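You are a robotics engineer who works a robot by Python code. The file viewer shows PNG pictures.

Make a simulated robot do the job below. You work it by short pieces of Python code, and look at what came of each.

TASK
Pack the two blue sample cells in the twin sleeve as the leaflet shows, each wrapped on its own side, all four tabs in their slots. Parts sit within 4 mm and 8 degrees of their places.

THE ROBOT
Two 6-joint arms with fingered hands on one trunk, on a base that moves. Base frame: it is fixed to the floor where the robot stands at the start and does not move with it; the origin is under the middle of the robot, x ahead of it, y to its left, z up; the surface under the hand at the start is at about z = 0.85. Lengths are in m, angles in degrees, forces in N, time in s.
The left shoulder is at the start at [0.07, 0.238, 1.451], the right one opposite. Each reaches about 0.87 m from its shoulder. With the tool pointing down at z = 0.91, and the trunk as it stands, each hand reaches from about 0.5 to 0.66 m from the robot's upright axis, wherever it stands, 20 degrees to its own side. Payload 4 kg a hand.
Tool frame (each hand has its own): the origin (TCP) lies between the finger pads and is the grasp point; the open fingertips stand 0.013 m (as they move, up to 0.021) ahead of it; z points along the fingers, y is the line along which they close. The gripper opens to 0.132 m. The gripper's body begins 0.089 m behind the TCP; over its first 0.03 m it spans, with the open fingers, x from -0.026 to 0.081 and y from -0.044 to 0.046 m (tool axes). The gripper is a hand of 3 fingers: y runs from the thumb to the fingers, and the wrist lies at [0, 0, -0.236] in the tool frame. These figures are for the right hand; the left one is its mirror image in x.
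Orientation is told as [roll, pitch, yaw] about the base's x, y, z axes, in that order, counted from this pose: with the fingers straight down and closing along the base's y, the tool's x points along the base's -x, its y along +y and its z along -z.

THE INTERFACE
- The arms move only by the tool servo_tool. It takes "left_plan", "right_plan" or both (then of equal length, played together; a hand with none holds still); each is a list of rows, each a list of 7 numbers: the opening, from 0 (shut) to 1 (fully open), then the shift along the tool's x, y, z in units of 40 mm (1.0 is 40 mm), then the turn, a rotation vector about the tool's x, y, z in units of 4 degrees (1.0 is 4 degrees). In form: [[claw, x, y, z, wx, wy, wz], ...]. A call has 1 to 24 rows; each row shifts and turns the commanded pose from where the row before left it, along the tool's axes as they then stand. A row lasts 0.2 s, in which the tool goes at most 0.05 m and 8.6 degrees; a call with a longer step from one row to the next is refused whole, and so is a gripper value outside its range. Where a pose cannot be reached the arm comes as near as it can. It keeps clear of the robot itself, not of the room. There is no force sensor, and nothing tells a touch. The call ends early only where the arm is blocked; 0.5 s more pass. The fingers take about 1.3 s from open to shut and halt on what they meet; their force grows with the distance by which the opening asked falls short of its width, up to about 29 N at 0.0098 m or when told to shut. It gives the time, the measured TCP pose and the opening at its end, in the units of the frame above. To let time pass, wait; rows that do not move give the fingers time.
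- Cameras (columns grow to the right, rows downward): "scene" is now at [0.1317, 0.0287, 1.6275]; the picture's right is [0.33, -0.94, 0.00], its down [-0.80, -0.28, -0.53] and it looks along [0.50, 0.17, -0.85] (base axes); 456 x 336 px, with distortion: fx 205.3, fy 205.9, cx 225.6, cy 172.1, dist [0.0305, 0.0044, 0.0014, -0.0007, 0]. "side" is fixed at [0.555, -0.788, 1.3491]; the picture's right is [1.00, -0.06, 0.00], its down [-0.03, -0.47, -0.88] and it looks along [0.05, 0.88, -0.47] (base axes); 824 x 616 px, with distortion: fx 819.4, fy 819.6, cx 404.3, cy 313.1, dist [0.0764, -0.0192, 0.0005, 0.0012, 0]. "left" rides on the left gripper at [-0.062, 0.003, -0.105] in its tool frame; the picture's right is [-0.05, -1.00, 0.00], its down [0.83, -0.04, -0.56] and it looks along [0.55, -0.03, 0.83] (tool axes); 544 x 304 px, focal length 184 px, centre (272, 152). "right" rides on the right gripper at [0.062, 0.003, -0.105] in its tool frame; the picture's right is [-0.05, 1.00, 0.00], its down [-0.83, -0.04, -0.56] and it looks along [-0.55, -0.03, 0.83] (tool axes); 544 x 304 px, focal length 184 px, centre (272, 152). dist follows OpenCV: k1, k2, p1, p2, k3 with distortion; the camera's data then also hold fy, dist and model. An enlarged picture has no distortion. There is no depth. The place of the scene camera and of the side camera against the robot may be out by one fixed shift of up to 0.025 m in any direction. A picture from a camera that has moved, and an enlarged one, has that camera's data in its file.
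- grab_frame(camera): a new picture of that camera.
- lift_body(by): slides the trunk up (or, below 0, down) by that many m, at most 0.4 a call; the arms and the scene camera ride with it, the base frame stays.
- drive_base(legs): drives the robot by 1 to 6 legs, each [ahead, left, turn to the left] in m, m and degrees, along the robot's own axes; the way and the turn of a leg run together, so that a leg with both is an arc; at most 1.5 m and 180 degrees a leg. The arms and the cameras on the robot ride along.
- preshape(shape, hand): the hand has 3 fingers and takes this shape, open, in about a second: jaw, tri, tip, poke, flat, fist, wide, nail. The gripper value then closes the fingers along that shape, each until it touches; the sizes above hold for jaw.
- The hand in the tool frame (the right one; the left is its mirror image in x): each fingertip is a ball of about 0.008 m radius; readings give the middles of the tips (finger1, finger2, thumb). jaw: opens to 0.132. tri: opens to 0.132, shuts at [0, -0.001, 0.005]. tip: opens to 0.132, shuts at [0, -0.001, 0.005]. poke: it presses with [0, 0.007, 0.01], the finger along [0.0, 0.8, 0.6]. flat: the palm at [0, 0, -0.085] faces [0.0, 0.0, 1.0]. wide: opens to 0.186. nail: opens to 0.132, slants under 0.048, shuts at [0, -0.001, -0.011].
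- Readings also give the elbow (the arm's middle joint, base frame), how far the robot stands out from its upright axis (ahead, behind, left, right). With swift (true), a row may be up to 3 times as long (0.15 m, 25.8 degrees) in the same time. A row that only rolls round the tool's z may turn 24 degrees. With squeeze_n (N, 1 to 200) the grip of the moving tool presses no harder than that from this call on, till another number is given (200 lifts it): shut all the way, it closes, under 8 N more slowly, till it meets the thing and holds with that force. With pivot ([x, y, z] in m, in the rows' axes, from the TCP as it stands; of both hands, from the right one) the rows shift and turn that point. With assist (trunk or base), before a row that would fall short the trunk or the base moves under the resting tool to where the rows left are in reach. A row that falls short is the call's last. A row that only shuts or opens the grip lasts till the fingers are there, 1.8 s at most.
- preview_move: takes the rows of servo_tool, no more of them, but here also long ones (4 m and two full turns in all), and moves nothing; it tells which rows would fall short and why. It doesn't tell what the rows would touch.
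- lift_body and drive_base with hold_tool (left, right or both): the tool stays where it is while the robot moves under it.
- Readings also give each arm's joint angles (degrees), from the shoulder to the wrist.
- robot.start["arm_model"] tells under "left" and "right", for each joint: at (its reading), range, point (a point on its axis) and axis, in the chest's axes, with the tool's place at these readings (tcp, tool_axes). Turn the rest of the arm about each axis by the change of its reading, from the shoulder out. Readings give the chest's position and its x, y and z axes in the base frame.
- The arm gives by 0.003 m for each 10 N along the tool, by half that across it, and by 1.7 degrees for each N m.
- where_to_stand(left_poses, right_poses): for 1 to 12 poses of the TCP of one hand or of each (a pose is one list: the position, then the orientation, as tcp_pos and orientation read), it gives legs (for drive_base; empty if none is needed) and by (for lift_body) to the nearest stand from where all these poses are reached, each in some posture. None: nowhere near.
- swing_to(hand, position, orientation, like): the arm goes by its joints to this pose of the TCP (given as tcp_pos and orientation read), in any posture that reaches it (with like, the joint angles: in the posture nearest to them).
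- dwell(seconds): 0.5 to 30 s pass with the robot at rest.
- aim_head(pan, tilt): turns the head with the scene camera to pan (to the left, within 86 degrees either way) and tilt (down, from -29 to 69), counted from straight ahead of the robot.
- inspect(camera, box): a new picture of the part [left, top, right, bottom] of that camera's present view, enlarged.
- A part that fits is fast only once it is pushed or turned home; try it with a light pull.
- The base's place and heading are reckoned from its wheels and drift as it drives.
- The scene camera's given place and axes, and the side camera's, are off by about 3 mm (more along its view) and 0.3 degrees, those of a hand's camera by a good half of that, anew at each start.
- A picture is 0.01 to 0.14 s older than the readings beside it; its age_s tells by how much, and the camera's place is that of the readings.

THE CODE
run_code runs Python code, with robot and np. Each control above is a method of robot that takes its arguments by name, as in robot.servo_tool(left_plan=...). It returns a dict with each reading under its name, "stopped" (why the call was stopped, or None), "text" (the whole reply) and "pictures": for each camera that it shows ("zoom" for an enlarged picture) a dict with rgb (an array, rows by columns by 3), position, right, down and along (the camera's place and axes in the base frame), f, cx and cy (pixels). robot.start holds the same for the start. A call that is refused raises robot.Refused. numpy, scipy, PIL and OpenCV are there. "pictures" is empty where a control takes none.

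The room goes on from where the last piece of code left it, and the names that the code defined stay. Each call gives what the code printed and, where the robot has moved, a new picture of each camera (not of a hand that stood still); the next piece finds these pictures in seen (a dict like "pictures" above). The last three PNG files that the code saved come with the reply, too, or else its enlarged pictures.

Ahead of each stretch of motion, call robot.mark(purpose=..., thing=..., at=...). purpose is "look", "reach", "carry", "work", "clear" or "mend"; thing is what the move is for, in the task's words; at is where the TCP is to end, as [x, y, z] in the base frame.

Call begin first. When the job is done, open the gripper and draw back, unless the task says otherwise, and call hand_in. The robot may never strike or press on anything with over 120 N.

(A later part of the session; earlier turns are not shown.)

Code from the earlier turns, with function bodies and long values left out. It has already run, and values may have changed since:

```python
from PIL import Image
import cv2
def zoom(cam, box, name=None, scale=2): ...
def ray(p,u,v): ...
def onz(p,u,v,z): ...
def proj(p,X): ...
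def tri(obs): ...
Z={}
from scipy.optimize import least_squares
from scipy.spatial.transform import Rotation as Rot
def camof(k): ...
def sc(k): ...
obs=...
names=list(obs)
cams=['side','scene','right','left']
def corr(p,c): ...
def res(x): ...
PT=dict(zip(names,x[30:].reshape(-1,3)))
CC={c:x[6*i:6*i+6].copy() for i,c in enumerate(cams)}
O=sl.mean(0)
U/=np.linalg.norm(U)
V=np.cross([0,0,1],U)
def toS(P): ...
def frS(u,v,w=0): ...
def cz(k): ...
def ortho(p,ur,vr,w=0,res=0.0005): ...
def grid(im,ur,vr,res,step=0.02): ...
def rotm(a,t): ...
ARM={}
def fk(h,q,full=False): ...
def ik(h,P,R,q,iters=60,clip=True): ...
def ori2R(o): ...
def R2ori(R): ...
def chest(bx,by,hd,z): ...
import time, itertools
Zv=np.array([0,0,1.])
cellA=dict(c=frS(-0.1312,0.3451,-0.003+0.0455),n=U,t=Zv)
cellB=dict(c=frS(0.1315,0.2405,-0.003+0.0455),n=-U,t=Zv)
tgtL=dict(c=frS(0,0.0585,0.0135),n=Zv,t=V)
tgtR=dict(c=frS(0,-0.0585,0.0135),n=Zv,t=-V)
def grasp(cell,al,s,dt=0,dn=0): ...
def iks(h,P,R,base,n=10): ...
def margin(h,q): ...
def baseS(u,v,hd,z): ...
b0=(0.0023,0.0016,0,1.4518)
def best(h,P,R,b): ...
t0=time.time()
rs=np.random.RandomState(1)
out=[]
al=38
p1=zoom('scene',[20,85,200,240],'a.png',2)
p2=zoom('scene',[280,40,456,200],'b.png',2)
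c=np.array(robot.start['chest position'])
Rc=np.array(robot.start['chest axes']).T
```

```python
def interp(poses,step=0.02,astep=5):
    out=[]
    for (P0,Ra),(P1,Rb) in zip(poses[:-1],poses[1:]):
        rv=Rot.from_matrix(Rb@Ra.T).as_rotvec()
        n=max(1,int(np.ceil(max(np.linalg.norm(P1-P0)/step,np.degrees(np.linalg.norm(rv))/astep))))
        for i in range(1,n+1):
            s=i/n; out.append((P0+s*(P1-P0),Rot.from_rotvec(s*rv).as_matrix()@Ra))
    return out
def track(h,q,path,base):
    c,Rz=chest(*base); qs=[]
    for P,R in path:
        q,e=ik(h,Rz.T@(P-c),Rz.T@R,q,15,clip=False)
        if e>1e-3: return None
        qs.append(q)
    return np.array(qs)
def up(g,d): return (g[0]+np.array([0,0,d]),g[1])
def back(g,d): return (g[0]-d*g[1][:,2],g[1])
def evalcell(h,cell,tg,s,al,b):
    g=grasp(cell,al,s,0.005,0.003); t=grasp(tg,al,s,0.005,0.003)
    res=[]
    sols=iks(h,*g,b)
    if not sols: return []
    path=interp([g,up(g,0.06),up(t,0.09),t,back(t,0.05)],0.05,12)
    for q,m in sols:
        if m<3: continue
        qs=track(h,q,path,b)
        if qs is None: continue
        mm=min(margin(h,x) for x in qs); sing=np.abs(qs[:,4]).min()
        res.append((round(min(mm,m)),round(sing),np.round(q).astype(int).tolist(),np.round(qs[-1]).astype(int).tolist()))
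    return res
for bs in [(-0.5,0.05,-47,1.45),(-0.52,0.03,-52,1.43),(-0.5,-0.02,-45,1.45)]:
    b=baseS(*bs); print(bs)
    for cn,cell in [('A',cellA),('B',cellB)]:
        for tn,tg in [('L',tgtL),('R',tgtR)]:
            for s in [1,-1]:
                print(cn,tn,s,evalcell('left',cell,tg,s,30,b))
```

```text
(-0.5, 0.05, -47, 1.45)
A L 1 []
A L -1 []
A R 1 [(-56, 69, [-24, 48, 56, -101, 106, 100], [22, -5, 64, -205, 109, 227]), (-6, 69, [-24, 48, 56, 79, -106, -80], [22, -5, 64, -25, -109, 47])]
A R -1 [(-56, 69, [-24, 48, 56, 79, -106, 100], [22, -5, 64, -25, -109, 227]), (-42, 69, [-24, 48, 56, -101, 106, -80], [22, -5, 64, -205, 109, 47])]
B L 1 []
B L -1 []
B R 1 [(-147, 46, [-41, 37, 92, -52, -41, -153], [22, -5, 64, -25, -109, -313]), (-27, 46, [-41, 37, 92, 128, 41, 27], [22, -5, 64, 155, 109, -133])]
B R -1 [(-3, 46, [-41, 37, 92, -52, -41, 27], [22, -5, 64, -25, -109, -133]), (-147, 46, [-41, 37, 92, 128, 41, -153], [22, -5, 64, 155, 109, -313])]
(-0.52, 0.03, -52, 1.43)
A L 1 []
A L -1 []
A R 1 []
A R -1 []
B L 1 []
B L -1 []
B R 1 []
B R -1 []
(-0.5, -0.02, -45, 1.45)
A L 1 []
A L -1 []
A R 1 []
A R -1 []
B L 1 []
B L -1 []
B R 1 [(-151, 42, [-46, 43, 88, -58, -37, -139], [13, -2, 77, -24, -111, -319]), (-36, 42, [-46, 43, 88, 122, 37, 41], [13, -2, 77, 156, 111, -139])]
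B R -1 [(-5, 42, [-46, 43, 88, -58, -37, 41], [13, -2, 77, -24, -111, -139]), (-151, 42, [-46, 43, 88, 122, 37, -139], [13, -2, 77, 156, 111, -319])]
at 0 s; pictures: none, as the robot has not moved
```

```python
def flip(q):
    q=q.copy(); q[3]+=180; q[4]*=-1; q[5]+=180; return (q+180)%360-180
def sol1(h,P,R,b):
    c,Rz=chest(*b); Pl=Rz.T@(P-c); Rl=Rz.T@R
    m=ARM[h]; W=Pl-Rl[:,2]*0.236
    if np.linalg.norm(W-m['pt'][1])>0.64: return []
    sols=[]
    for j1,j2,j5,j6 in [(20,20,0,-60),(20,20,90,-60),(20,20,-90,-60),(20,20,180,-60)]:
        q,e=ik(h,Pl,Rl,[j1,j2,70,j5,j6,0],30,clip=False)
        q=(q+180)%360-180
        if e<1e-3 and q[2]>0 and -66<q[0]<170 and -23<q[1]<90:
            return [q,flip(q)]
    return []
def pair(h,cell,tg,al,b):
    g=grasp(cell,al,1,0.005,0.003); t=grasp(tg,al,1,0.005,0.003)
    a=sol1(h,*g,b); 
    if not a: return []
    c=sol1(h,*t,b)
    out=[]
    for qa in a:
        for qc in c:
            if qa[4]*qc[4]<0: continue
            for s in [1,-1]:
                x=qa.copy(); y=qc.copy()
                if s<0:
                    x[5]=(x[5]+360)%360-180; y[5]=(y[5]+360)%360-180
                m=min(margin(h,x),margin(h,y))
                if m>0: out.append((round(m),s,round(np.abs(x-y).max()),np.round(x).astype(int).tolist(),np.round(y).astype(int).tolist()))
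    return out
t0=time.time(); out=[]; n=0
while time.time()-t0<55:
    n+=1
    bs=(rs.uniform(-0.62,-0.40),rs.uniform(-0.15,0.6),rs.uniform(-65,50),rs.uniform(1.3,1.47))
    b=baseS(*bs)
    h='left' if bs[2]<0 else 'right'
    for tn,tg in [('L',tgtL),('R',tgtR)]:
        for r in pair(h,cellA,tg,30,b):
            out.append((h,tn,bs,r))
print(n,len(out))
for h in ['left','right']:
  for tn in 'LR':
    print(h,tn)
    for x in sorted([x for x in out if x[0]==h and x[1]==tn],key=lambda x:-x[3][0])[:10]: print(np.round(x[2],2),x[3])
```

```text
7520 3989
left L
[ -0.43   0.37 -61.6    1.31] (28, 1, 87, [-37, 58, 112, 107, -85, -24], [-7, 14, 116, 25, -80, -111])
[ -0.45   0.36 -59.2    1.31] (26, 1, 87, [-34, 59, 109, 108, -89, -26], [-5, 16, 114, 29, -81, -113])
[ -0.49   0.32 -59.41   1.33] (25, 1, 75, [-37, 63, 100, 111, -90, -36], [-9, 28, 111, 39, -72, -112])
[ -0.49   0.32 -59.41   1.33] (25, -1, 75, [-37, 63, 100, 111, -90, 144], [-9, 28, 111, 39, -72, 68])
[ -0.43   0.24 -59.05   1.44] (24, 1, 70, [-40, 45, 88, 93, -91, -51], [-27, 24, 107, 36, -52, -120])
[ -0.43   0.24 -59.05   1.44] (24, -1, 70, [-40, 45, 88, 93, -91, 129], [-27, 24, 107, 36, -52, 60])
[ -0.47   0.38 -62.96   1.33] (24, 1, 83, [-31, 56, 102, 108, -91, -28], [-3, 22, 107, 33, -75, -111])
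[ -0.46   0.32 -64.18   1.4 ] (24, 1, 71, [-36, 49, 91, 100, -91, -42], [-16, 26, 104, 37, -59, -113])
[ -0.46   0.32 -64.18   1.4 ] (24, -1, 71, [-36, 49, 91, 100, -91, 138], [-16, 26, 104, 37, -59, 67])
[ -0.48   0.3  -61.78   1.39] (24, 1, 71, [-37, 54, 92, 104, -91, -43], [-16, 29, 106, 40, -60, -113])
left R
[ -0.43   0.24 -59.05   1.44] (15, 1, 119, [-40, 45, 88, 93, -91, -51], [41, -8, 28, -18, -97, 68])
[ -0.43   0.24 -59.05   1.44] (15, -1, 241, [-40, 45, 88, 93, -91, 129], [41, -8, 28, -18, -97, -112])
[ -0.51   0.19 -59.2    1.43] (15, 1, 122, [-37, 52, 73, 99, -96, -63], [36, 1, 39, -15, -100, 59])
[ -0.51   0.19 -59.2    1.43] (15, -1, 238, [-37, 52, 73, 99, -96, 117], [36, 1, 39, -15, -100, -121])
[ -0.42   0.22 -58.4    1.47] (15, 1, 125, [-38, 39, 82, 87, -93, -56], [39, -8, 24, -18, -92, 69])
[ -0.42   0.22 -58.4    1.47] (15, -1, 235, [-38, 39, 82, 87, -93, 124], [39, -8, 24, -18, -92, -111])
[ -0.46   0.19 -63.64   1.46] (15, 1, 127, [-43, 46, 75, 98, -89, -64], [29, 1, 44, -12, -100, 64])
[ -0.46   0.19 -63.64   1.46] (15, -1, 233, [-43, 46, 75, 98, -89, 116], [29, 1, 44, -12, -100, -116])
[ -0.46   0.28 -64.67   1.4 ] (15, 1, 121, [-47, 57, 93, 109, -82, -49], [46, -1, 26, -13, -100, 67])
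[ -0.46   0.28 -64.67   1.4 ] (15, -1, 244, [-47, 57, 93, 109, -82, 131], [46, -1, 26, -13, -100, -113])
right L
[-0.42  0.13 40.94  1.46] (11, 1, 271, [34, -7, 24, 35, -103, 131], [-10, 0, 94, -23, -104, -141])
[-0.42  0.13 40.94  1.46] (11, -1, 89, [34, -7, 24, 35, -103, -49], [-10, 0, 94, -23, -104, 39])
[-0.49  0.17 44.01  1.46] (11, 1, 259, [40, 3, 13, 38, -103, 122], [-8, 16, 90, -6, -102, -137])
[-0.49  0.17 44.01  1.46] (11, -1, 101, [40, 3, 13, 38, -103, -58], [-8, 16, 90, -6, -102, 43])
[-0.46  0.2  37.09  1.47] (9, 1, 268, [33, -3, 24, 33, -106, 125], [-9, 8, 91, -16, -100, -143])
[-0.46  0.2  37.09  1.47] (9, -1, 92, [33, -3, 24, 33, -106, -55], [-9, 8, 91, -16, -100, 37])
[-0.4   0.14 30.97  1.44] (8, 1, 283, [36, -15, 22, 27, -104, 131], [-8, -11, 95, -38, -101, -152])
[-0.4   0.14 30.97  1.44] (8, -1, 77, [36, -15, 22, 27, -104, -49], [-8, -11, 95, -38, -101, 28])
[-0.4   0.14 30.97  1.44] (8, 1, 296, [36, -15, 22, -153, 104, -49], [-8, -11, 95, 142, 101, 28])
[-0.4   0.14 30.97  1.44] (8, -1, 296, [36, -15, 22, -153, 104, 131], [-8, -11, 95, 142, 101, -152])
right R
[-0.49  0.17 44.01  1.46] (11, 1, 146, [40, 3, 13, 38, -103, 122], [-54, 62, 79, 135, -32, -24])
[-0.49  0.17 44.01  1.46] (11, -1, 214, [40, 3, 13, 38, -103, -58], [-54, 62, 79, 135, -32, 156])
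[-0.49  0.17 44.01  1.46] (11, 1, 214, [40, 3, 13, -142, 103, -58], [-54, 62, 79, -45, 32, 156])
[-0.49  0.17 44.01  1.46] (11, -1, 146, [40, 3, 13, -142, 103, 122], [-54, 62, 79, -45, 32, -24])
[-0.42  0.13 40.94  1.46] (9, 1, 133, [34, -7, 24, 35, -103, 131], [-57, 58, 95, 109, -23, -2])
[-0.42  0.13 40.94  1.46] (9, -1, 133, [34, -7, 24, -145, 103, 131], [-57, 58, 95, -71, 23, -2])
[-0.46  0.2  37.09  1.47] (9, 1, 142, [33, -3, 24, 33, -106, 125], [-48, 57, 81, 118, -36, -17])
[-0.46  0.2  37.09  1.47] (9, -1, 218, [33, -3, 24, 33, -106, -55], [-48, 57, 81, 118, -36, 163])
[-0.46  0.2  37.09  1.47] (9, 1, 218, [33, -3, 24, -147, 106, -55], [-48, 57, 81, -62, 36, 163])
[-0.46  0.2  37.09  1.47] (9, -1, 142, [33, -3, 24, -147, 106, 125], [-48, 57, 81, -62, 36, -17])
at 0 s; pictures: none, as the robot has not moved
```

```python
def spheres(h,q,b):
    c,Rz=chest(*b); P,R,axs,pts=fk(h,q,True)
    P=c+Rz@P; R=Rz@R; pts=c+pts@Rz.T; axs=axs@Rz.T
    S=[]; sh=pts[1]; el=pts[2]; wr=P-0.236*R[:,2]
    for s in np.linspace(0.3,1,5): S.append((*(sh+s*(el-sh)),0.06))
    for s in np.linspace(0.15,0.9,7): S.append((*(el+s*(wr-el)),0.046))
    for d in [-0.02,0.02]: S.append((*(wr+d*axs[4]),0.04))
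    for z in [-0.2,-0.17]: S.append((*(P+z*R[:,2]),0.032))
    S.append((*(P-0.12*R[:,2]),0.043))
    sg=1 if h=='right' else -1
    S.append((*(P+R@[sg*0.068,0,-0.117]),0.02))
    S.append((*(P+R@[-sg*0.035,0,-0.118]),0.02))
    return np.array(S)
def boxd(X,cell):
    l=np.cross(cell['n'],cell['t']); d=X-cell['c']
    loc=np.abs(np.stack([d@l,d@cell['n'],d@cell['t']-0.002],1))-[0.074,0.0135,0.0475]
    return np.linalg.norm(np.maximum(loc,0),axis=1)+np.minimum(loc.max(1),0)
def clear(h,q,b,cells=()):
    S=spheres(h,q,b); X=S[:,:3]; r=S[:,3]; s=toS(X)
    d={'table':np.min(np.where(s[:,0]>-0.165-r,X[:,2]-O[2]-r,1))}
    nrm=np.array([-263,143.]);nrm/=np.linalg.norm(nrm)
    dl=(s[:,0]-0.205)*nrm[0]+s[:,2]*nrm[1]
    dv=np.maximum(0,np.maximum(0.105-s[:,1],s[:,1]-0.52))
    d['leaf']=np.min(np.hypot(np.maximum(dl,0),dv)-r)
    for i,cl in enumerate(cells): d['c%d'%i]=np.min(boxd(X,cl)-r)
    return {k:round(float(v),3) for k,v in d.items()}
t0=time.time(); out=[]
while time.time()-t0<45:
    bs=(rs.uniform(-0.58,-0.42),rs.uniform(0.0,0.3),rs.uniform(-65,-40),rs.uniform(1.36,1.47))
    b=baseS(*bs)
    a=pair('left',cellA,tgtL,30,b)
    if not a: continue
    c=pair('left',cellB,tgtR,30,b)
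    if not c: continue
    out.append((bs,max(a),max(c)))
print(len(out))
for x in sorted(out,key=lambda x:-min(x[1][0],x[2][0]))[:10]:
    b=baseS(*x[0])
    print(np.round(x[0],2),x[1],x[2]); print('   ',clear('left',np.array(x[1][3],float),b,[cellB]),clear('left',np.array(x[2][3],float),b,[cellA]))
print()
for bs in [(-0.46,0.05,0,1.45),(-0.46,0.15,0,1.45),(-0.46,0.1,10,1.42),(-0.44,0.05,-15,1.45),(-0.44,0.0,-25,1.45)]:
    for h in ['left','right']: print(bs,h,pair(h,cellB,tgtR,30,baseS(*bs)))
```

```text
2949
[ -0.51   0.2  -64.79   1.46] (21, 1, 59, [-36, 47, 65, 98, -94, -68], [-33, 42, 95, 58, -35, -124]) (22, -1, 145, [-40, 31, 93, -48, -55, 27], [37, 6, 30, -10, -93, -118])
    {'table': 0.057, 'leaf': 0.145, 'c0': 0.049} {'table': 0.031, 'leaf': 0.165, 'c0': 0.035}
[ -0.52   0.2  -64.91   1.45] (21, 1, 59, [-37, 49, 65, 100, -94, -68], [-32, 44, 96, 60, -35, -123]) (22, -1, 145, [-40, 33, 94, -44, -56, 26], [39, 7, 27, -10, -93, -119])
    {'table': 0.054, 'leaf': 0.146, 'c0': 0.053} {'table': 0.026, 'leaf': 0.167, 'c0': 0.03}
[ -0.46   0.22 -64.24   1.47] (25, 1, 58, [-40, 44, 75, 95, -90, -61], [-32, 32, 100, 45, -40, -119]) (21, -1, 136, [-40, 21, 96, -54, -56, 23], [36, 0, 30, -13, -94, -114])
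    {'table': 0.057, 'leaf': 0.143, 'c0': 0.049} {'table': 0.025, 'leaf': 0.169, 'c0': 0.027}
[ -0.47   0.23 -62.75   1.44] (24, 1, 60, [-40, 48, 80, 98, -91, -57], [-29, 34, 103, 45, -45, -118]) (20, -1, 131, [-39, 24, 101, -50, -58, 17], [41, -1, 26, -14, -95, -114])
    {'table': 0.058, 'leaf': 0.143, 'c0': 0.047} {'table': 0.029, 'leaf': 0.168, 'c0': 0.03}
[ -0.47   0.21 -57.78   1.44] (19, 1, 67, [-35, 47, 79, 93, -96, -56], [-25, 31, 102, 45, -50, -124]) (19, -1, 127, [-36, 23, 101, -50, -54, 12], [44, -4, 21, -17, -93, -115])
    {'table': 0.056, 'leaf': 0.141, 'c0': 0.048} {'table': 0.03, 'leaf': 0.166, 'c0': 0.034}
[ -0.48   0.19 -58.56   1.46] (19, 1, 64, [-34, 45, 71, 91, -96, -64], [-28, 33, 98, 51, -43, -128]) (21, -1, 137, [-38, 25, 95, -52, -51, 20], [38, -2, 28, -16, -93, -117])
    {'table': 0.057, 'leaf': 0.146, 'c0': 0.052} {'table': 0.026, 'leaf': 0.167, 'c0': 0.028}
[ -0.45   0.2  -60.48   1.47] (23, 1, 63, [-38, 43, 75, 91, -92, -61], [-31, 30, 101, 45, -42, -124]) (19, -1, 136, [-40, 20, 96, -57, -53, 21], [33, -3, 35, -16, -96, -115])
    {'table': 0.056, 'leaf': 0.142, 'c0': 0.048} {'table': 0.026, 'leaf': 0.167, 'c0': 0.028}
[ -0.44   0.19 -59.38   1.47] (23, 1, 64, [-38, 43, 76, 90, -92, -62], [-31, 29, 101, 45, -43, -125]) (19, -1, 136, [-40, 20, 97, -58, -52, 21], [32, -4, 37, -17, -96, -115])
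    {'table': 0.057, 'leaf': 0.143, 'c0': 0.048} {'table': 0.03, 'leaf': 0.166, 'c0': 0.033}
[ -0.43   0.25 -63.51   1.44] (23, 1, 63, [-43, 45, 86, 96, -87, -53], [-29, 27, 106, 38, -47, -115]) (19, -1, 126, [-39, 16, 103, -55, -59, 15], [40, -4, 27, -14, -96, -111])
    {'table': 0.056, 'leaf': 0.142, 'c0': 0.047} {'table': 0.028, 'leaf': 0.17, 'c0': 0.031}
[ -0.53   0.2  -64.85   1.45] (19, 1, 62, [-36, 50, 63, 100, -96, -70], [-33, 46, 94, 64, -34, -125]) (22, -1, 147, [-41, 35, 93, -43, -55, 28], [39, 8, 28, -9, -93, -120])
    {'table': 0.059, 'leaf': 0.146, 'c0': 0.053} {'table': 0.025, 'leaf': 0.167, 'c0': 0.028}

(-0.46, 0.05, 0, 1.45) left []
(-0.46, 0.05, 0, 1.45) right []
(-0.46, 0.15, 0, 1.45) left []
(-0.46, 0.15, 0, 1.45) right []
(-0.46, 0.1, 10, 1.42) left []
(-0.46, 0.1, 10, 1.42) right []
(-0.44, 0.05, -15, 1.45) left []
(-0.44, 0.05, -15, 1.45) right []
(-0.44, 0.0, -25, 1.45) left []
(-0.44, 0.0, -25, 1.45) right []
at 0 s; pictures: none, as the robot has not moved
```

```python
ST=dict(robot.start)
def upd(r):
    global ST
    ST=dict(ST); ST.update({k:v for k,v in r.items() if k!='pictures'})
    if r.get('stopped'): print('STOPPED',r['stopped'])
    return r
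def pose(h): return np.array(ST[h+'_tcp_pos'],float), ori2R(ST[h+'_orientation'])
def joints(h): return np.array(ST[h+'_joint angles'],float)[[0,1,3,4,5,6]]
def base():
    x,y,hd=ST['robot x, y, heading']; return (x,y,hd,ST['chest position'][2])
def rows(start,poses,claws):
    P,R=start; out=[]
    if np.isscalar(claws): claws=[claws]*len(poses)
    for (P1,R1),c in zip(poses,claws):
        out.append([float(np.clip(c,0,1))]+list(R.T@(P1-P)/0.04)+list(np.degrees(Rot.from_matrix(R.T@R1).as_rotvec())/4))
        P,R=P1,R1
    return [[float(v) for v in r] for r in out]
tp=frS(0.012,0.03); 
robot.mark(purpose='reach',thing='near blue sample cell',at=[float(tp[0]),float(tp[1]),1.047])
r=upd(robot.drive_base(legs=[[0.108,0.060,-36.5]]))
print(r['text'])
print(toS(np.array([*base()[:2],0])))
```

```text
clock: 2.2
left_tcp_pos: [0.6334, 0.0677, 1.0471]
left_orientation: [-0.3, -0.2, -35.3]
left_grip_width: 0.1319
left_shape: jaw
left_fingertips: [[-0.0116, 0.0744, 0.0054], [0.012, 0.0742, 0.0052], [-0.0001, -0.0755, 0.0046]]
left_joint angles: [0.5, 29.3, 0.0, 118.9, 33.0, -115.1, 105.2]
left_elbow: [0.4311, 0.2865, 1.1714]
right_tcp_pos: [0.5587, -0.4115, 1.0967]
right_orientation: [-0.2, 0.1, -35.4]
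right_grip_width: 0.1321
right_shape: jaw
right_fingertips: [[0.0119, 0.0746, 0.005], [-0.0124, 0.0738, 0.0046], [0.0, -0.075, 0.0041]]
right_joint angles: [44.3, -16.4, 0.0, 65.3, -12.4, -110.3, -82.8]
right_elbow: [0.2838, -0.2724, 1.2543]
trunk travel left (down, up): [-0.897, 0.043]
robot x, y, heading: [0.1171, 0.0253, -35.4]
stands out: [0.653, 0.254, 0.467, 0.304]
chest position: [0.1216, 0.0241, 1.4504]
chest axes: [[0.8154, -0.5789, -0.0018], [0.5789, 0.8154, -0.0011], [0.002, -0.0002, 1.0]]
head pan, tilt: [19.3, 58.0]
[-0.4818  0.1921 -0.8536]
at 2 s; pictures: scene, right, left, side
```

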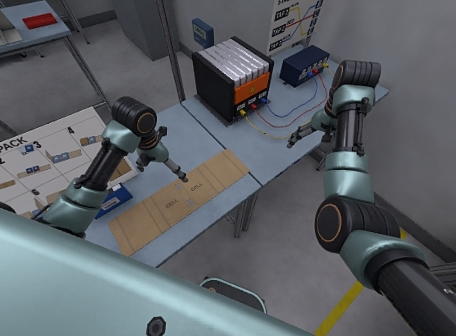

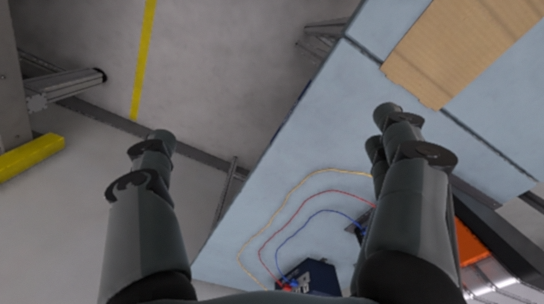

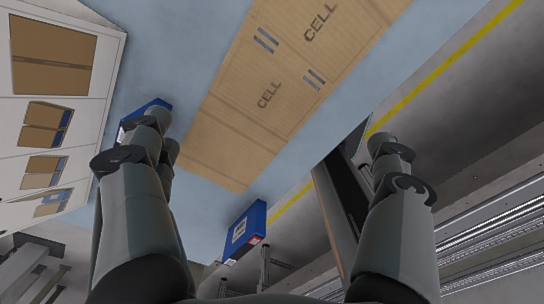

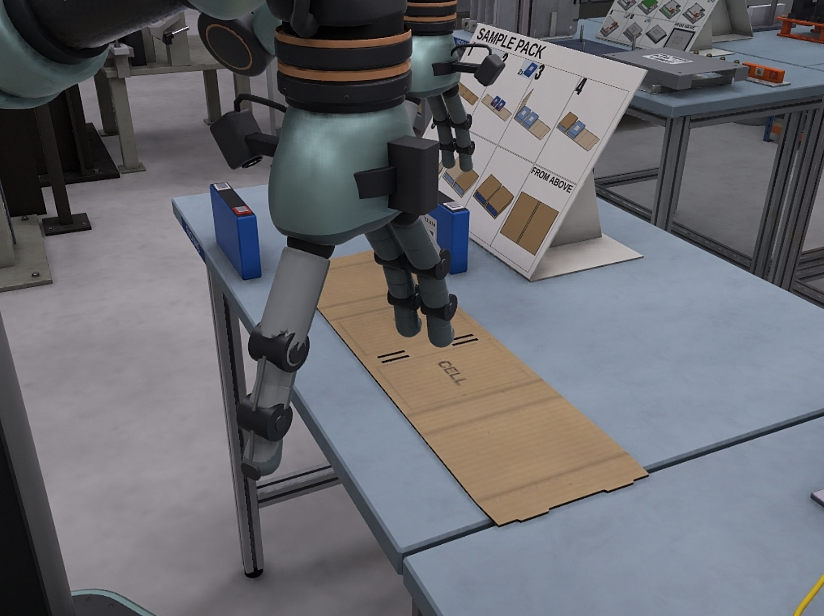

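```python
PS={n:toS(PT[n]) for n in names}
O0,U0,V0=O.copy(),U.copy(),V.copy()
def overlay(p,pts,name,scale=2,lines=()):
    im=cv2.resize(p['rgb'],None,fx=scale,fy=scale,interpolation=cv2.INTER_CUBIC)
    if len(pts):
        for x,y in proj(p,pts)*scale:
            if abs(x)<5000 and abs(y)<5000: cv2.drawMarker(im,(int(x),int(y)),(255,0,0),cv2.MARKER_CROSS,7,1)
    for a,b in lines:
        q=(proj(p,[a,b])*scale-0.5)
        if np.abs(q).max()<20000: cv2.line(im,tuple((q[0]*16).astype(int).tolist()),tuple((q[1]*16).astype(int).tolist()),(0,255,0),1,cv2.LINE_AA,4)
    Image.fromarray(im).save(name)
allp=np.array([frS(*PS[n]) for n in names])
Z['l2']=zoom('left',[235,20,345,100]); overlay(Z['l2'],allp,'a.png')
Z['l3']=zoom('left',[170,150,300,275]); overlay(Z['l3'],allp,'b.png')
Z['r4']=zoom('right',[360,40,470,120]); overlay(Z['r4'],allp,'c.png')
```

```text
at 2 s; pictures: a.png, b.png, c.png
```

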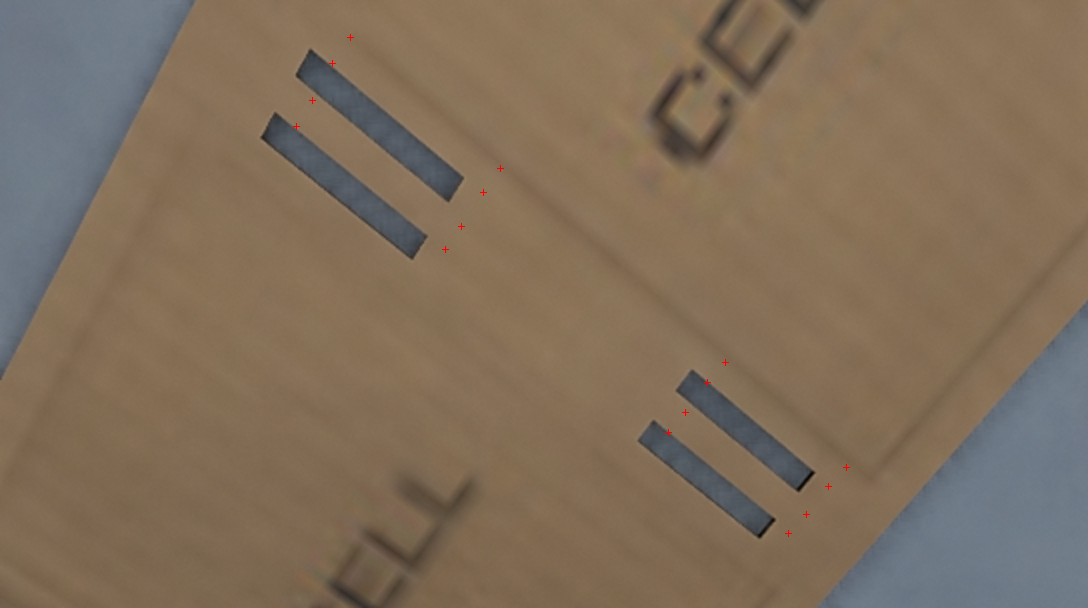

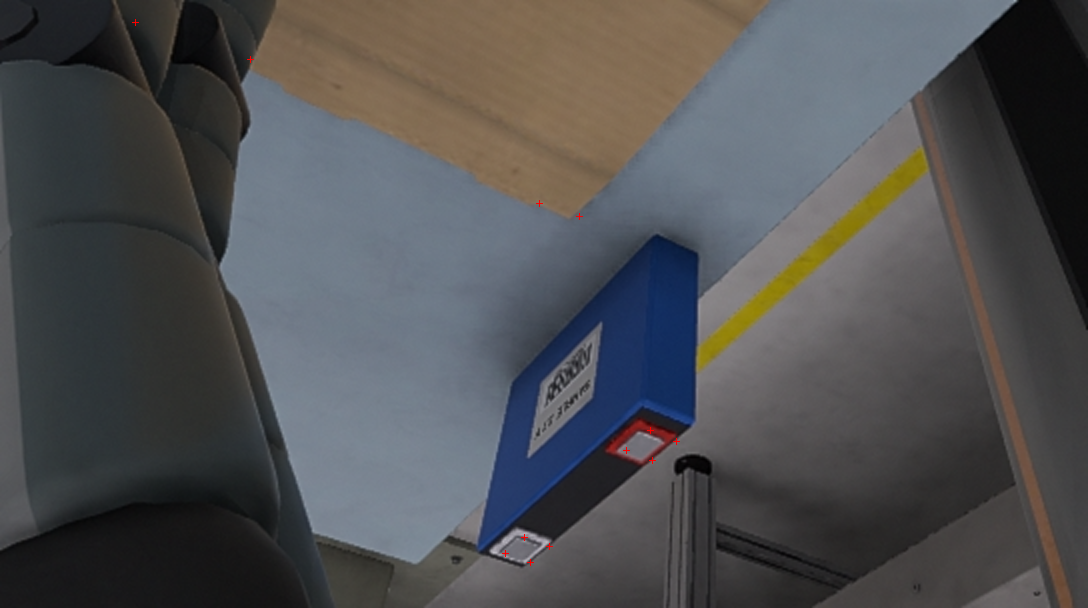

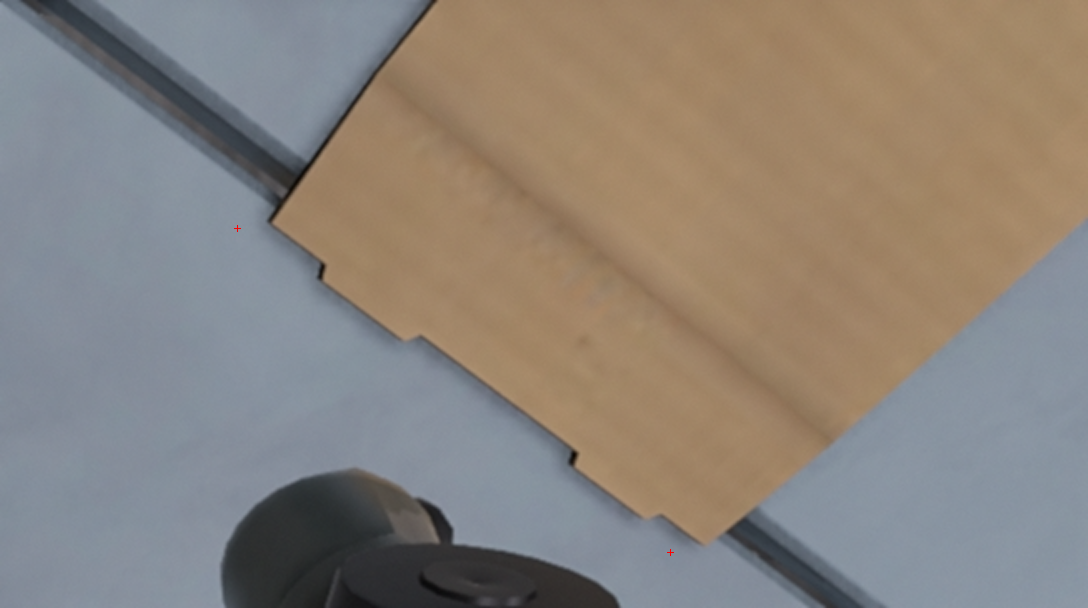

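```python
STAND={k:0 for k in Z}
for k in ['l2','l3','r4']: STAND[k]=1
def add(k,d):
    for n,uv in d.items(): obs.setdefault(n,{})[k]=uv
add('l2',{'FR_fr':(310,49),'FR_fl':(295,75),'FR_nr':(464,178),'FR_nl':(449,202),
'FL_fr':(275,112),'FL_fl':(260,138),'FL_nr':(428,236),'FL_nl':(413,260),
'NR_fr':(692,369),'NR_fl':(675,390),'NR_nr':(815,473),'NR_nl':(799,493),
'NL_fr':(654,420),'NL_fl':(637,440),'NL_nr':(776,520),'NL_nl':(760,540)})
add('l3',{'cornerLN':(570,219),'Ar_nr':(664,442),'Ar_fr':(639,432),'Ar_fl':(615,451),'Ar_nl':(641,461)})
add('r4',{'cornerRN':(272,221),'cornerRF':(705,544)})
def mount(p,c):
    # c: shift and turn in the camera's own axes
    A=np.stack([p['right'],p['down'],p['along']],1); u_,_,vt=np.linalg.svd(A); A=u_@vt
    q=dict(p); q['position']=p['position']+A@c[:3]; B=A@Rot.from_rotvec(c[3:6]).as_matrix()
    q['right'],q['down'],q['along']=B.T; return q
def drift(p,d):
    # odometry frame -> world
    Rz=rotm([0,0,1],d[2]); q=dict(p); q['position']=O0+Rz@(p['position']-O0)+[d[0],d[1],0]
    for a in ['right','down','along']: q[a]=Rz@p[a]
    return q
def BA(nst,verbose=True):
    global CAL,PT
    nm=list(obs); keys=sorted({k for n in nm for k in obs[n]})
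    flat=[i for i,n in enumerate(nm) if n[:2] in('NL','NR','FL','FR') or n.startswith('corner') or n.startswith('tab') or n.startswith('flat')]
    shots={}
    for k in keys:
        if camof(k)!='side': shots.setdefault((camof(k),tuple(np.round(Z[k]['position'],4))),[]).append(k)
    sid={k:i for i,ks in enumerate(shots.values()) for k in ks}
    n0=24+6; n1=n0+3*nst; n2=n1+6*len(shots)
    idx={k:[i for i,n in enumerate(nm) if k in obs[n]] for k in keys}
    uv={k:np.array([obs[nm[i]][k] for i in idx[k]],float) for k in keys}
    def unpack(x):
        return dict(M={c:x[6*i:6*i+6] for i,c in enumerate(cams)},sh={'side':x[24:27],'scene':x[27:30]},D=[np.zeros(3)]+list(x[n0:n1].reshape(-1,3)))
    def res(x):
        cal=unpack(x); E=x[n1:n2].reshape(-1,6); X=x[n2:].reshape(-1,3); r=[]
        for c in cams:
            s=(0.003,np.radians(.3)) if c in('side','scene') else (0.0017,np.radians(.17))
            r+=[cal['M'][c][:3]/s[0],cal['M'][c][3:]/s[1]]
        r+=[x[24:30]/0.015,(E[:,:3]/0.0004).ravel(),(E[:,3:]/np.radians(0.1)).ravel()]
        for k in keys:
            q=wcam(Z[k],camof(k),STAND[k],cal)
            if k in sid: q=mount(q,E[sid[k]])
            r.append(((proj(q,X[idx[k]])*sc(k)-uv[k])/1.2).ravel())
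        zs=X[flat,2]; r.append((zs-zs.mean())/0.0002)
        return np.concatenate(r)
    X0=np.array([PT[n] if n in PT else tri([(wcam(Z[k],camof(k),STAND[k]),u/sc(k),v/sc(k)) for k,(u,v) in obs[n].items()])[0] for n in nm])
    s=least_squares(res,np.r_[np.zeros(n2),X0.ravel()],x_scale=0.001,method='lm')
    CAL=unpack(s.x); PT=dict(zip(nm,s.x[n2:].reshape(-1,3)))
    sd=np.sqrt(np.diag(np.linalg.inv(s.jac.T@s.jac)))
    if verbose:
        print('cost',s.cost,len(s.fun),np.abs(s.fun).max())
        for c in cams: print(c,CAL['M'][c][:3]*1000,np.degrees(CAL['M'][c][3:]))
        print(CAL['sh'],CAL['D'],'sd drift',sd[n0:n1],'sd pt',sd[n2:n2+3])
def wcam(p,cam,stand,cal=None):
    cal=cal or CAL
    q=mount(p,cal['M'][cam])
    if cam in cal['sh']: q['position']=q['position']+cal['sh'][cam]
    if cam!='side': q=drift(q,cal['D'][stand])
    return q
BA(1)
def setframe():
    global O,U,V
    sl=np.array([PT[n] for n in names[:16]]); O=sl.mean(0)
    e=PT['cornerLF']-PT['cornerRF']+PT['cornerLN']-PT['cornerRN']; e[2]=0; V=e/np.linalg.norm(e); U=np.cross(V,[0,0,1])
    print('O',O,np.degrees(np.arctan2(U[1],U[0])))
setframe()
for n in list(obs)[16:]: print(n,toS(PT[n])*1000)
```

```text
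cost 26.462816951901225 333 1.3616151765232551
side [0.0585 0.6034 0.1008] [ 0.2161  0.0498 -0.0159]
scene [0.2011 0.418  0.4111] [ 0.0456 -0.1059 -0.0206]
right [0.0827 0.4354 0.0117] [-0.1305 -0.1412 -0.0717]
left [-0.0963  0.3783  0.0875] [-0.0389 -0.0263  0.0153]
{'side': array([ 0.0012, -0.005 , -0.0145]), 'scene': array([-0.0016, -0.0059, -0.0142])} [array([0., 0., 0.]), array([-0.0015, -0.007 , -0.0051])] sd drift [0.0013 0.0018 0.0023] sd pt [0.0014 0.0014 0.0022]
O [0.6363 0.0244 0.8533] 21.66565191035633
cornerRN [ -79.305  -286.536     0.0182]
cornerRF [  79.4063 -286.0723   -0.083 ]
cornerLN [-79.1828 286.3122  -0.0516]
cornerLF [ 79.2841 286.2717   0.0001]
tabLN [-59.2348 289.3708   0.0147]
Ar_nr [-138.128   284.8673   91.731 ]
Ar_fr [-125.3928  284.7772   91.5215]
Ar_fl [-125.2051  302.4559   91.4166]
Ar_nl [-137.8578  302.3739   91.6704]
Aw_nr [-138.2223  388.9894   91.8098]
Aw_fr [-125.1397  389.0877   91.3254]
Aw_fl [-125.0193  407.0754   91.318 ]
Aw_nl [-138.0857  406.9408   91.8105]
Bw_nr [124.9181 180.0469  91.8667]
Bw_fr [138.1654 180.3089  91.7501]
Bw_nl [125.1672 197.9944  91.6704]
Bw_fl [138.394  198.2089  91.682 ]
Blab_br [118.013  211.3662  23.0507]
Blab_bl [117.8419 271.5354  23.1007]
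at 2 s; pictures: none, as the robot has not moved
```

```python
def boxlines(cell,h=(0.074,0.0135,0.0455)):
    l=np.cross(cell['n'],cell['t']); L=[]
    cs={s:cell['c']+s[0]*h[0]*l+s[1]*h[1]*cell['n']+s[2]*h[2]*cell['t'] for s in itertools.product([-1,1],repeat=3)}
    for a in cs:
        for b in cs:
            if a<b and sum(x!=y for x,y in zip(a,b))==1: L.append((cs[a],cs[b]))
    return L
cellA=dict(c=frS(-0.1316,0.3459,-0.003+0.0455),n=U,t=Zv)
cellB=dict(c=frS(0.1316,0.2412,-0.003+0.0455),n=-U,t=Zv)
def W(k): return wcam(Z[k],camof(k),STAND[k])
overlay(W('side4'),[],'a.png',1.3,boxlines(cellA))
overlay(W('side5'),[],'b.png',1.3,boxlines(cellB))
overlay(W('l1'),[],'c.png',2,boxlines(cellA))
```

```text
at 2 s; pictures: a.png, b.png, c.png
```

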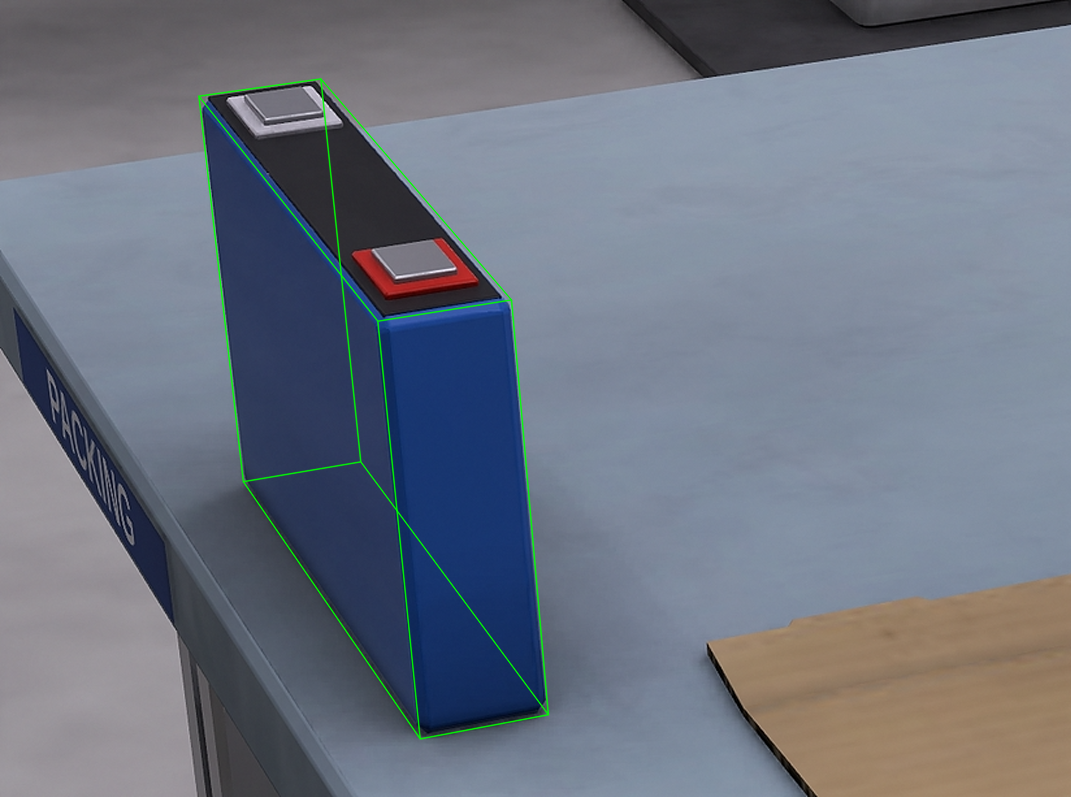

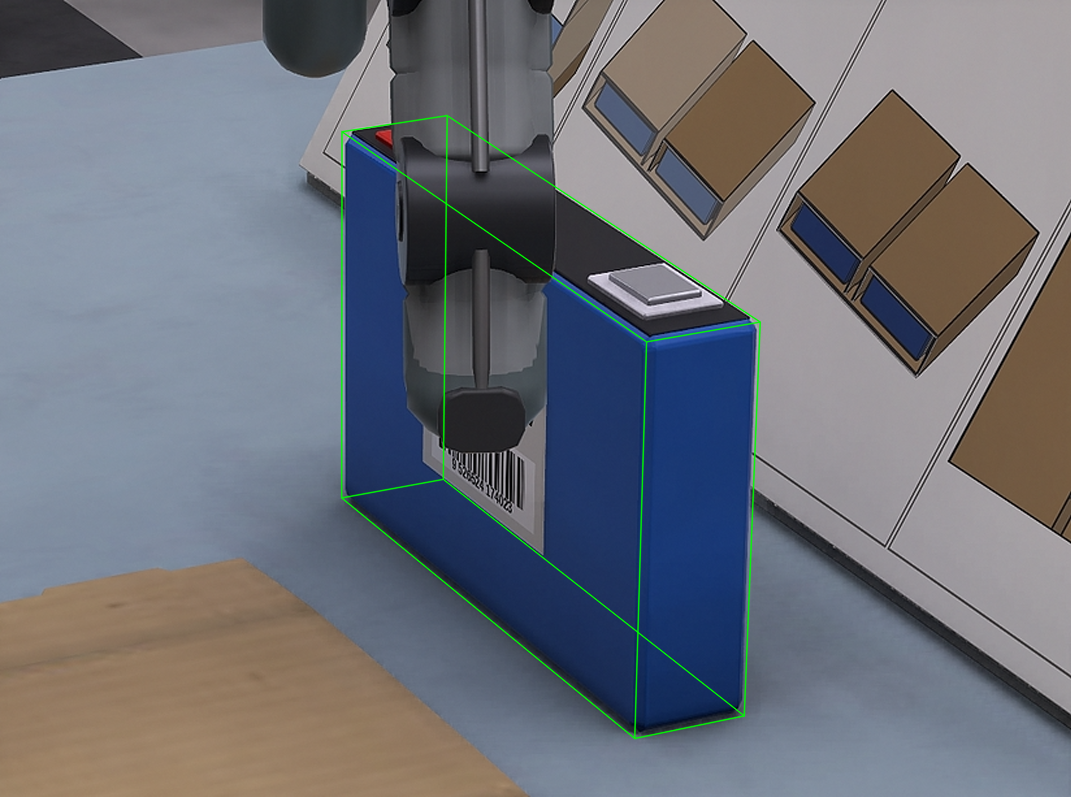

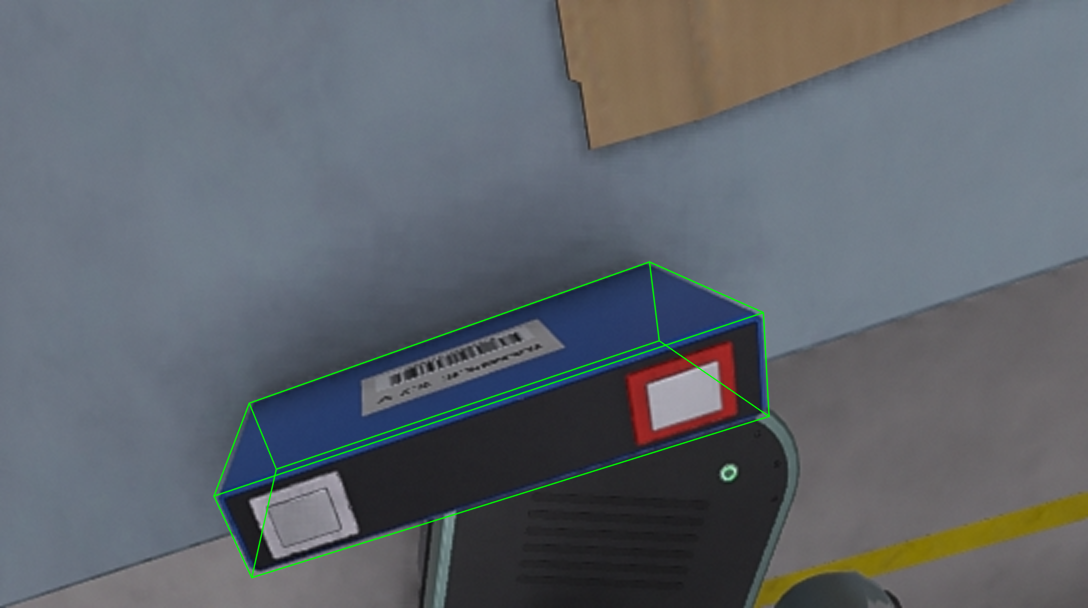

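```python
CUR=1
def toOdo(g,stand=None):
    d=CAL['D'][CUR if stand is None else stand]; Rz=rotm([0,0,1],-d[2])
    return O0+Rz@(g[0]-O0-[d[0],d[1],0]), Rz@g[1]
def toW(g,stand=None):
    d=CAL['D'][CUR if stand is None else stand]; Rz=rotm([0,0,1],d[2])
    return O0+Rz@(g[0]-O0)+[d[0],d[1],0], Rz@g[1]
def chestnow():
    A=np.array(ST['chest axes']).T; u_,_,vt=np.linalg.svd(A); return np.array(ST['chest position']),u_@vt
def ikn(h,g,q):
    c,Rz=chestnow(); return ik(h,Rz.T@(g[0]-c),Rz.T@g[1],q,100,clip=False)
def fkn(h,q):
    c,Rz=chestnow(); P,R=fk(h,q); return c+Rz@P,Rz@R
def jpath(h,qa,qb,n=30): return [fkn(h,qa+(qb-qa)*s) for s in np.linspace(0,1,n+1)]
def dense(poses,step=0.004,astep=1): return [poses[0]]+interp(poses,step,astep)
def timed(path,vmax=0.04,wmax=7,n=None,smooth=0,ease=(1,1)):
    # resample a dense path of poses into rows with eased ends
    P=np.array([p for p,_ in path]); Q=Rot.from_matrix(np.array([r for _,r in path]))
    d=np.maximum(np.linalg.norm(np.diff(P,axis=0),axis=1)/vmax,np.degrees((Q[1:]*Q[:-1].inv()).magnitude())/wmax)+1e-9
    s=np.r_[0,np.cumsum(d)]
    from scipy.spatial.transform import Slerp
    if n is None: n=int(np.ceil(s[-1]+0.9*sum(ease)))
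    w=np.ones(n)
    if n>2:
        if ease[0]: w[0]=0.35; w[1]=min(w[1],0.75)
        if ease[1]: w[-1]=0.35; w[-2]=min(w[-2],0.75)
    t=np.cumsum(w)/w.sum()*s[-1]; t=np.clip(t,0,s[-1])
    sl=Slerp(s,Q)
    if smooth:
        out=[]
        for ti in t:
            hw=min(smooth,ti,s[-1]-ti); tt=np.clip(ti+np.linspace(-hw,hw,9),0,s[-1])
            out.append((np.array([np.interp(tt,s,P[:,i]).mean() for i in range(3)]),sl(tt).mean().as_matrix()))
        return out
    return [(np.array([np.interp(ti,s,P[:,i]) for i in range(3)]),sl(ti).as_matrix()) for ti in t]
def check(h,path,cells=(),half=0.1,show=True,q=None):
    q=joints(h) if q is None else q; out=[]
    for g in path:
        q,e=ikn(h,g,q); c=clear(h,q,base(),cells)
        F=np.array([g[0]+g[1]@[x,y*half*(1+0.55*z/0.09),z] for x in(-0.012,0.012) for y in(-1,1) for z in(0,-0.03,-0.06)])
        c['fing']=round(float(min([F[:,2].min()-O[2]-0.01]+[boxd(F,cl).min()-0.01 for cl in cells])),3)
        if show: print(np.round(toS(toW(g)[0])*1000).astype(int),np.round(q).astype(int),round(margin(h,q)),'E' if e>1e-3 else '',c)
    return q
gA=toOdo(grasp(cellA,30,-1,0.004,0.002))
preA=back(gA,0.055)
qa,_=ikn('left',pose('left'),joints('left')); qb,e=ikn('left',preA,[-35,47,79,93,-96,124]); print(qa,qb,e)
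pathL=timed(jpath('left',qa,qb))
check('left',pathL,[cellA,cellB])
pr=pose('right'); c,Rz=chestnow()
pr2=(c+Rz@np.array([0.53,-0.29,0]),pr[1]); pr2[0][2]=1.10
pathR=timed(dense([pr,pr2]),n=len(pathL))
check('right',pathR[-1:])
planL=rows(pose('left'),pathL,np.linspace(1,0.93,len(pathL))); planR=rows(pr,pathR,1)
print(robot.preview_move(left_plan=planL,right_plan=planR)['text'])
```

```text
[   0.9082   29.2641  118.1617   32.9611 -114.9605  104.9563] [ -30.9646   51.6906   69.9339   95.7393 -100.9015  116.6863] 2.0697194706589562e-07
[  6  43 184] [   0   30  117   35 -115  105] 0  {'table': 0.26, 'leaf': 0.278, 'c0': 0.169, 'c1': 0.224, 'fing': 0.1}
[ -2  60 165] [  -2   31  114   38 -114  106] 1  {'table': 0.243, 'leaf': 0.266, 'c0': 0.172, 'c1': 0.202, 'fing': 0.077}
[-13  83 143] [  -4   33  110   43 -113  107] 2  {'table': 0.218, 'leaf': 0.245, 'c0': 0.177, 'c1': 0.175, 'fing': 0.052}
[-24 108 124] [  -7   35  107   48 -112  108] 3  {'table': 0.195, 'leaf': 0.225, 'c0': 0.182, 'c1': 0.15, 'fing': 0.047}
[-35 134 108] [  -9   36  103   53 -111  109] 4  {'table': 0.168, 'leaf': 0.208, 'c0': 0.188, 'c1': 0.128, 'fing': 0.06}
[-45 160  95] [ -12   38   99   58 -109  110] 6  {'table': 0.144, 'leaf': 0.195, 'c0': 0.169, 'c1': 0.101, 'fing': 0.059}
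[-55 186  85] [ -14   40   96   62 -108  110] 7  {'table': 0.123, 'leaf': 0.185, 'c0': 0.147, 'c1': 0.075, 'fing': 0.047}
[-64 211  78] [ -16   41   92   67 -107  111] 8  {'table': 0.105, 'leaf': 0.173, 'c0': 0.128, 'c1': 0.058, 'fing': 0.039}
[-71 236  73] [ -19   43   88   72 -106  112] 9  {'table': 0.089, 'leaf': 0.159, 'c0': 0.112, 'c1': 0.052, 'fing': 0.035}
[-77 259  70] [ -21   45   85   76 -105  113] 10  {'table': 0.077, 'leaf': 0.147, 'c0': 0.102, 'c1': 0.05, 'fing': 0.034}
[-81 282  69] [ -24   46   81   81 -104  114] 11  {'table': 0.067, 'leaf': 0.137, 'c0': 0.098, 'c1': 0.05, 'fing': 0.035}
[-84 303  70] [ -26   48   78   86 -103  115] 12  {'table': 0.06, 'leaf': 0.129, 'c0': 0.098, 'c1': 0.049, 'fing': 0.039}
[-84 324  71] [ -28   50   74   91 -102  116] 13  {'table': 0.056, 'leaf': 0.122, 'c0': 0.1, 'c1': 0.047, 'fing': 0.031}
[-83 339  73] [ -30   51   71   94 -101  116] 14  {'table': 0.055, 'leaf': 0.119, 'c0': 0.102, 'c1': 0.051, 'fing': 0.029}
[-82 346  74] [ -31   52   70   96 -101  117] 14  {'table': 0.054, 'leaf': 0.117, 'c0': 0.103, 'c1': 0.055, 'fing': 0.029}
[-439 -416  247] [  30    9   93    9 -123  -90] -8  {'table': 1.0, 'leaf': 0.841, 'fing': 0.236}
right hand would fall short: row 5, 6, 7, 8, 9, 10, 11, 12, 13, 14 (row 5: joint 5 at its end (1 is at the shoulder); short by 0.006 m and 0.0 degrees; no clear posture reaches the last pose from here; it does with the base -0.071 m ahead and 0.071 to the left; it does with the tool turned by [3.0, -15.0, 0.0] degrees about the base axes; with assist the robot looks for a place from which the rows are in reach)
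left fingertips at the last pose, as now bent (base frame): [[0.406, 0.391, 0.916], [0.395, 0.386, 0.936], [0.457, 0.25, 0.926]]
right fingertips at the last pose, as now bent (base frame): [[0.418, -0.453, 1.095], [0.438, -0.467, 1.095], [0.341, -0.581, 1.096]]
at 2 s; pictures: scene, side
```

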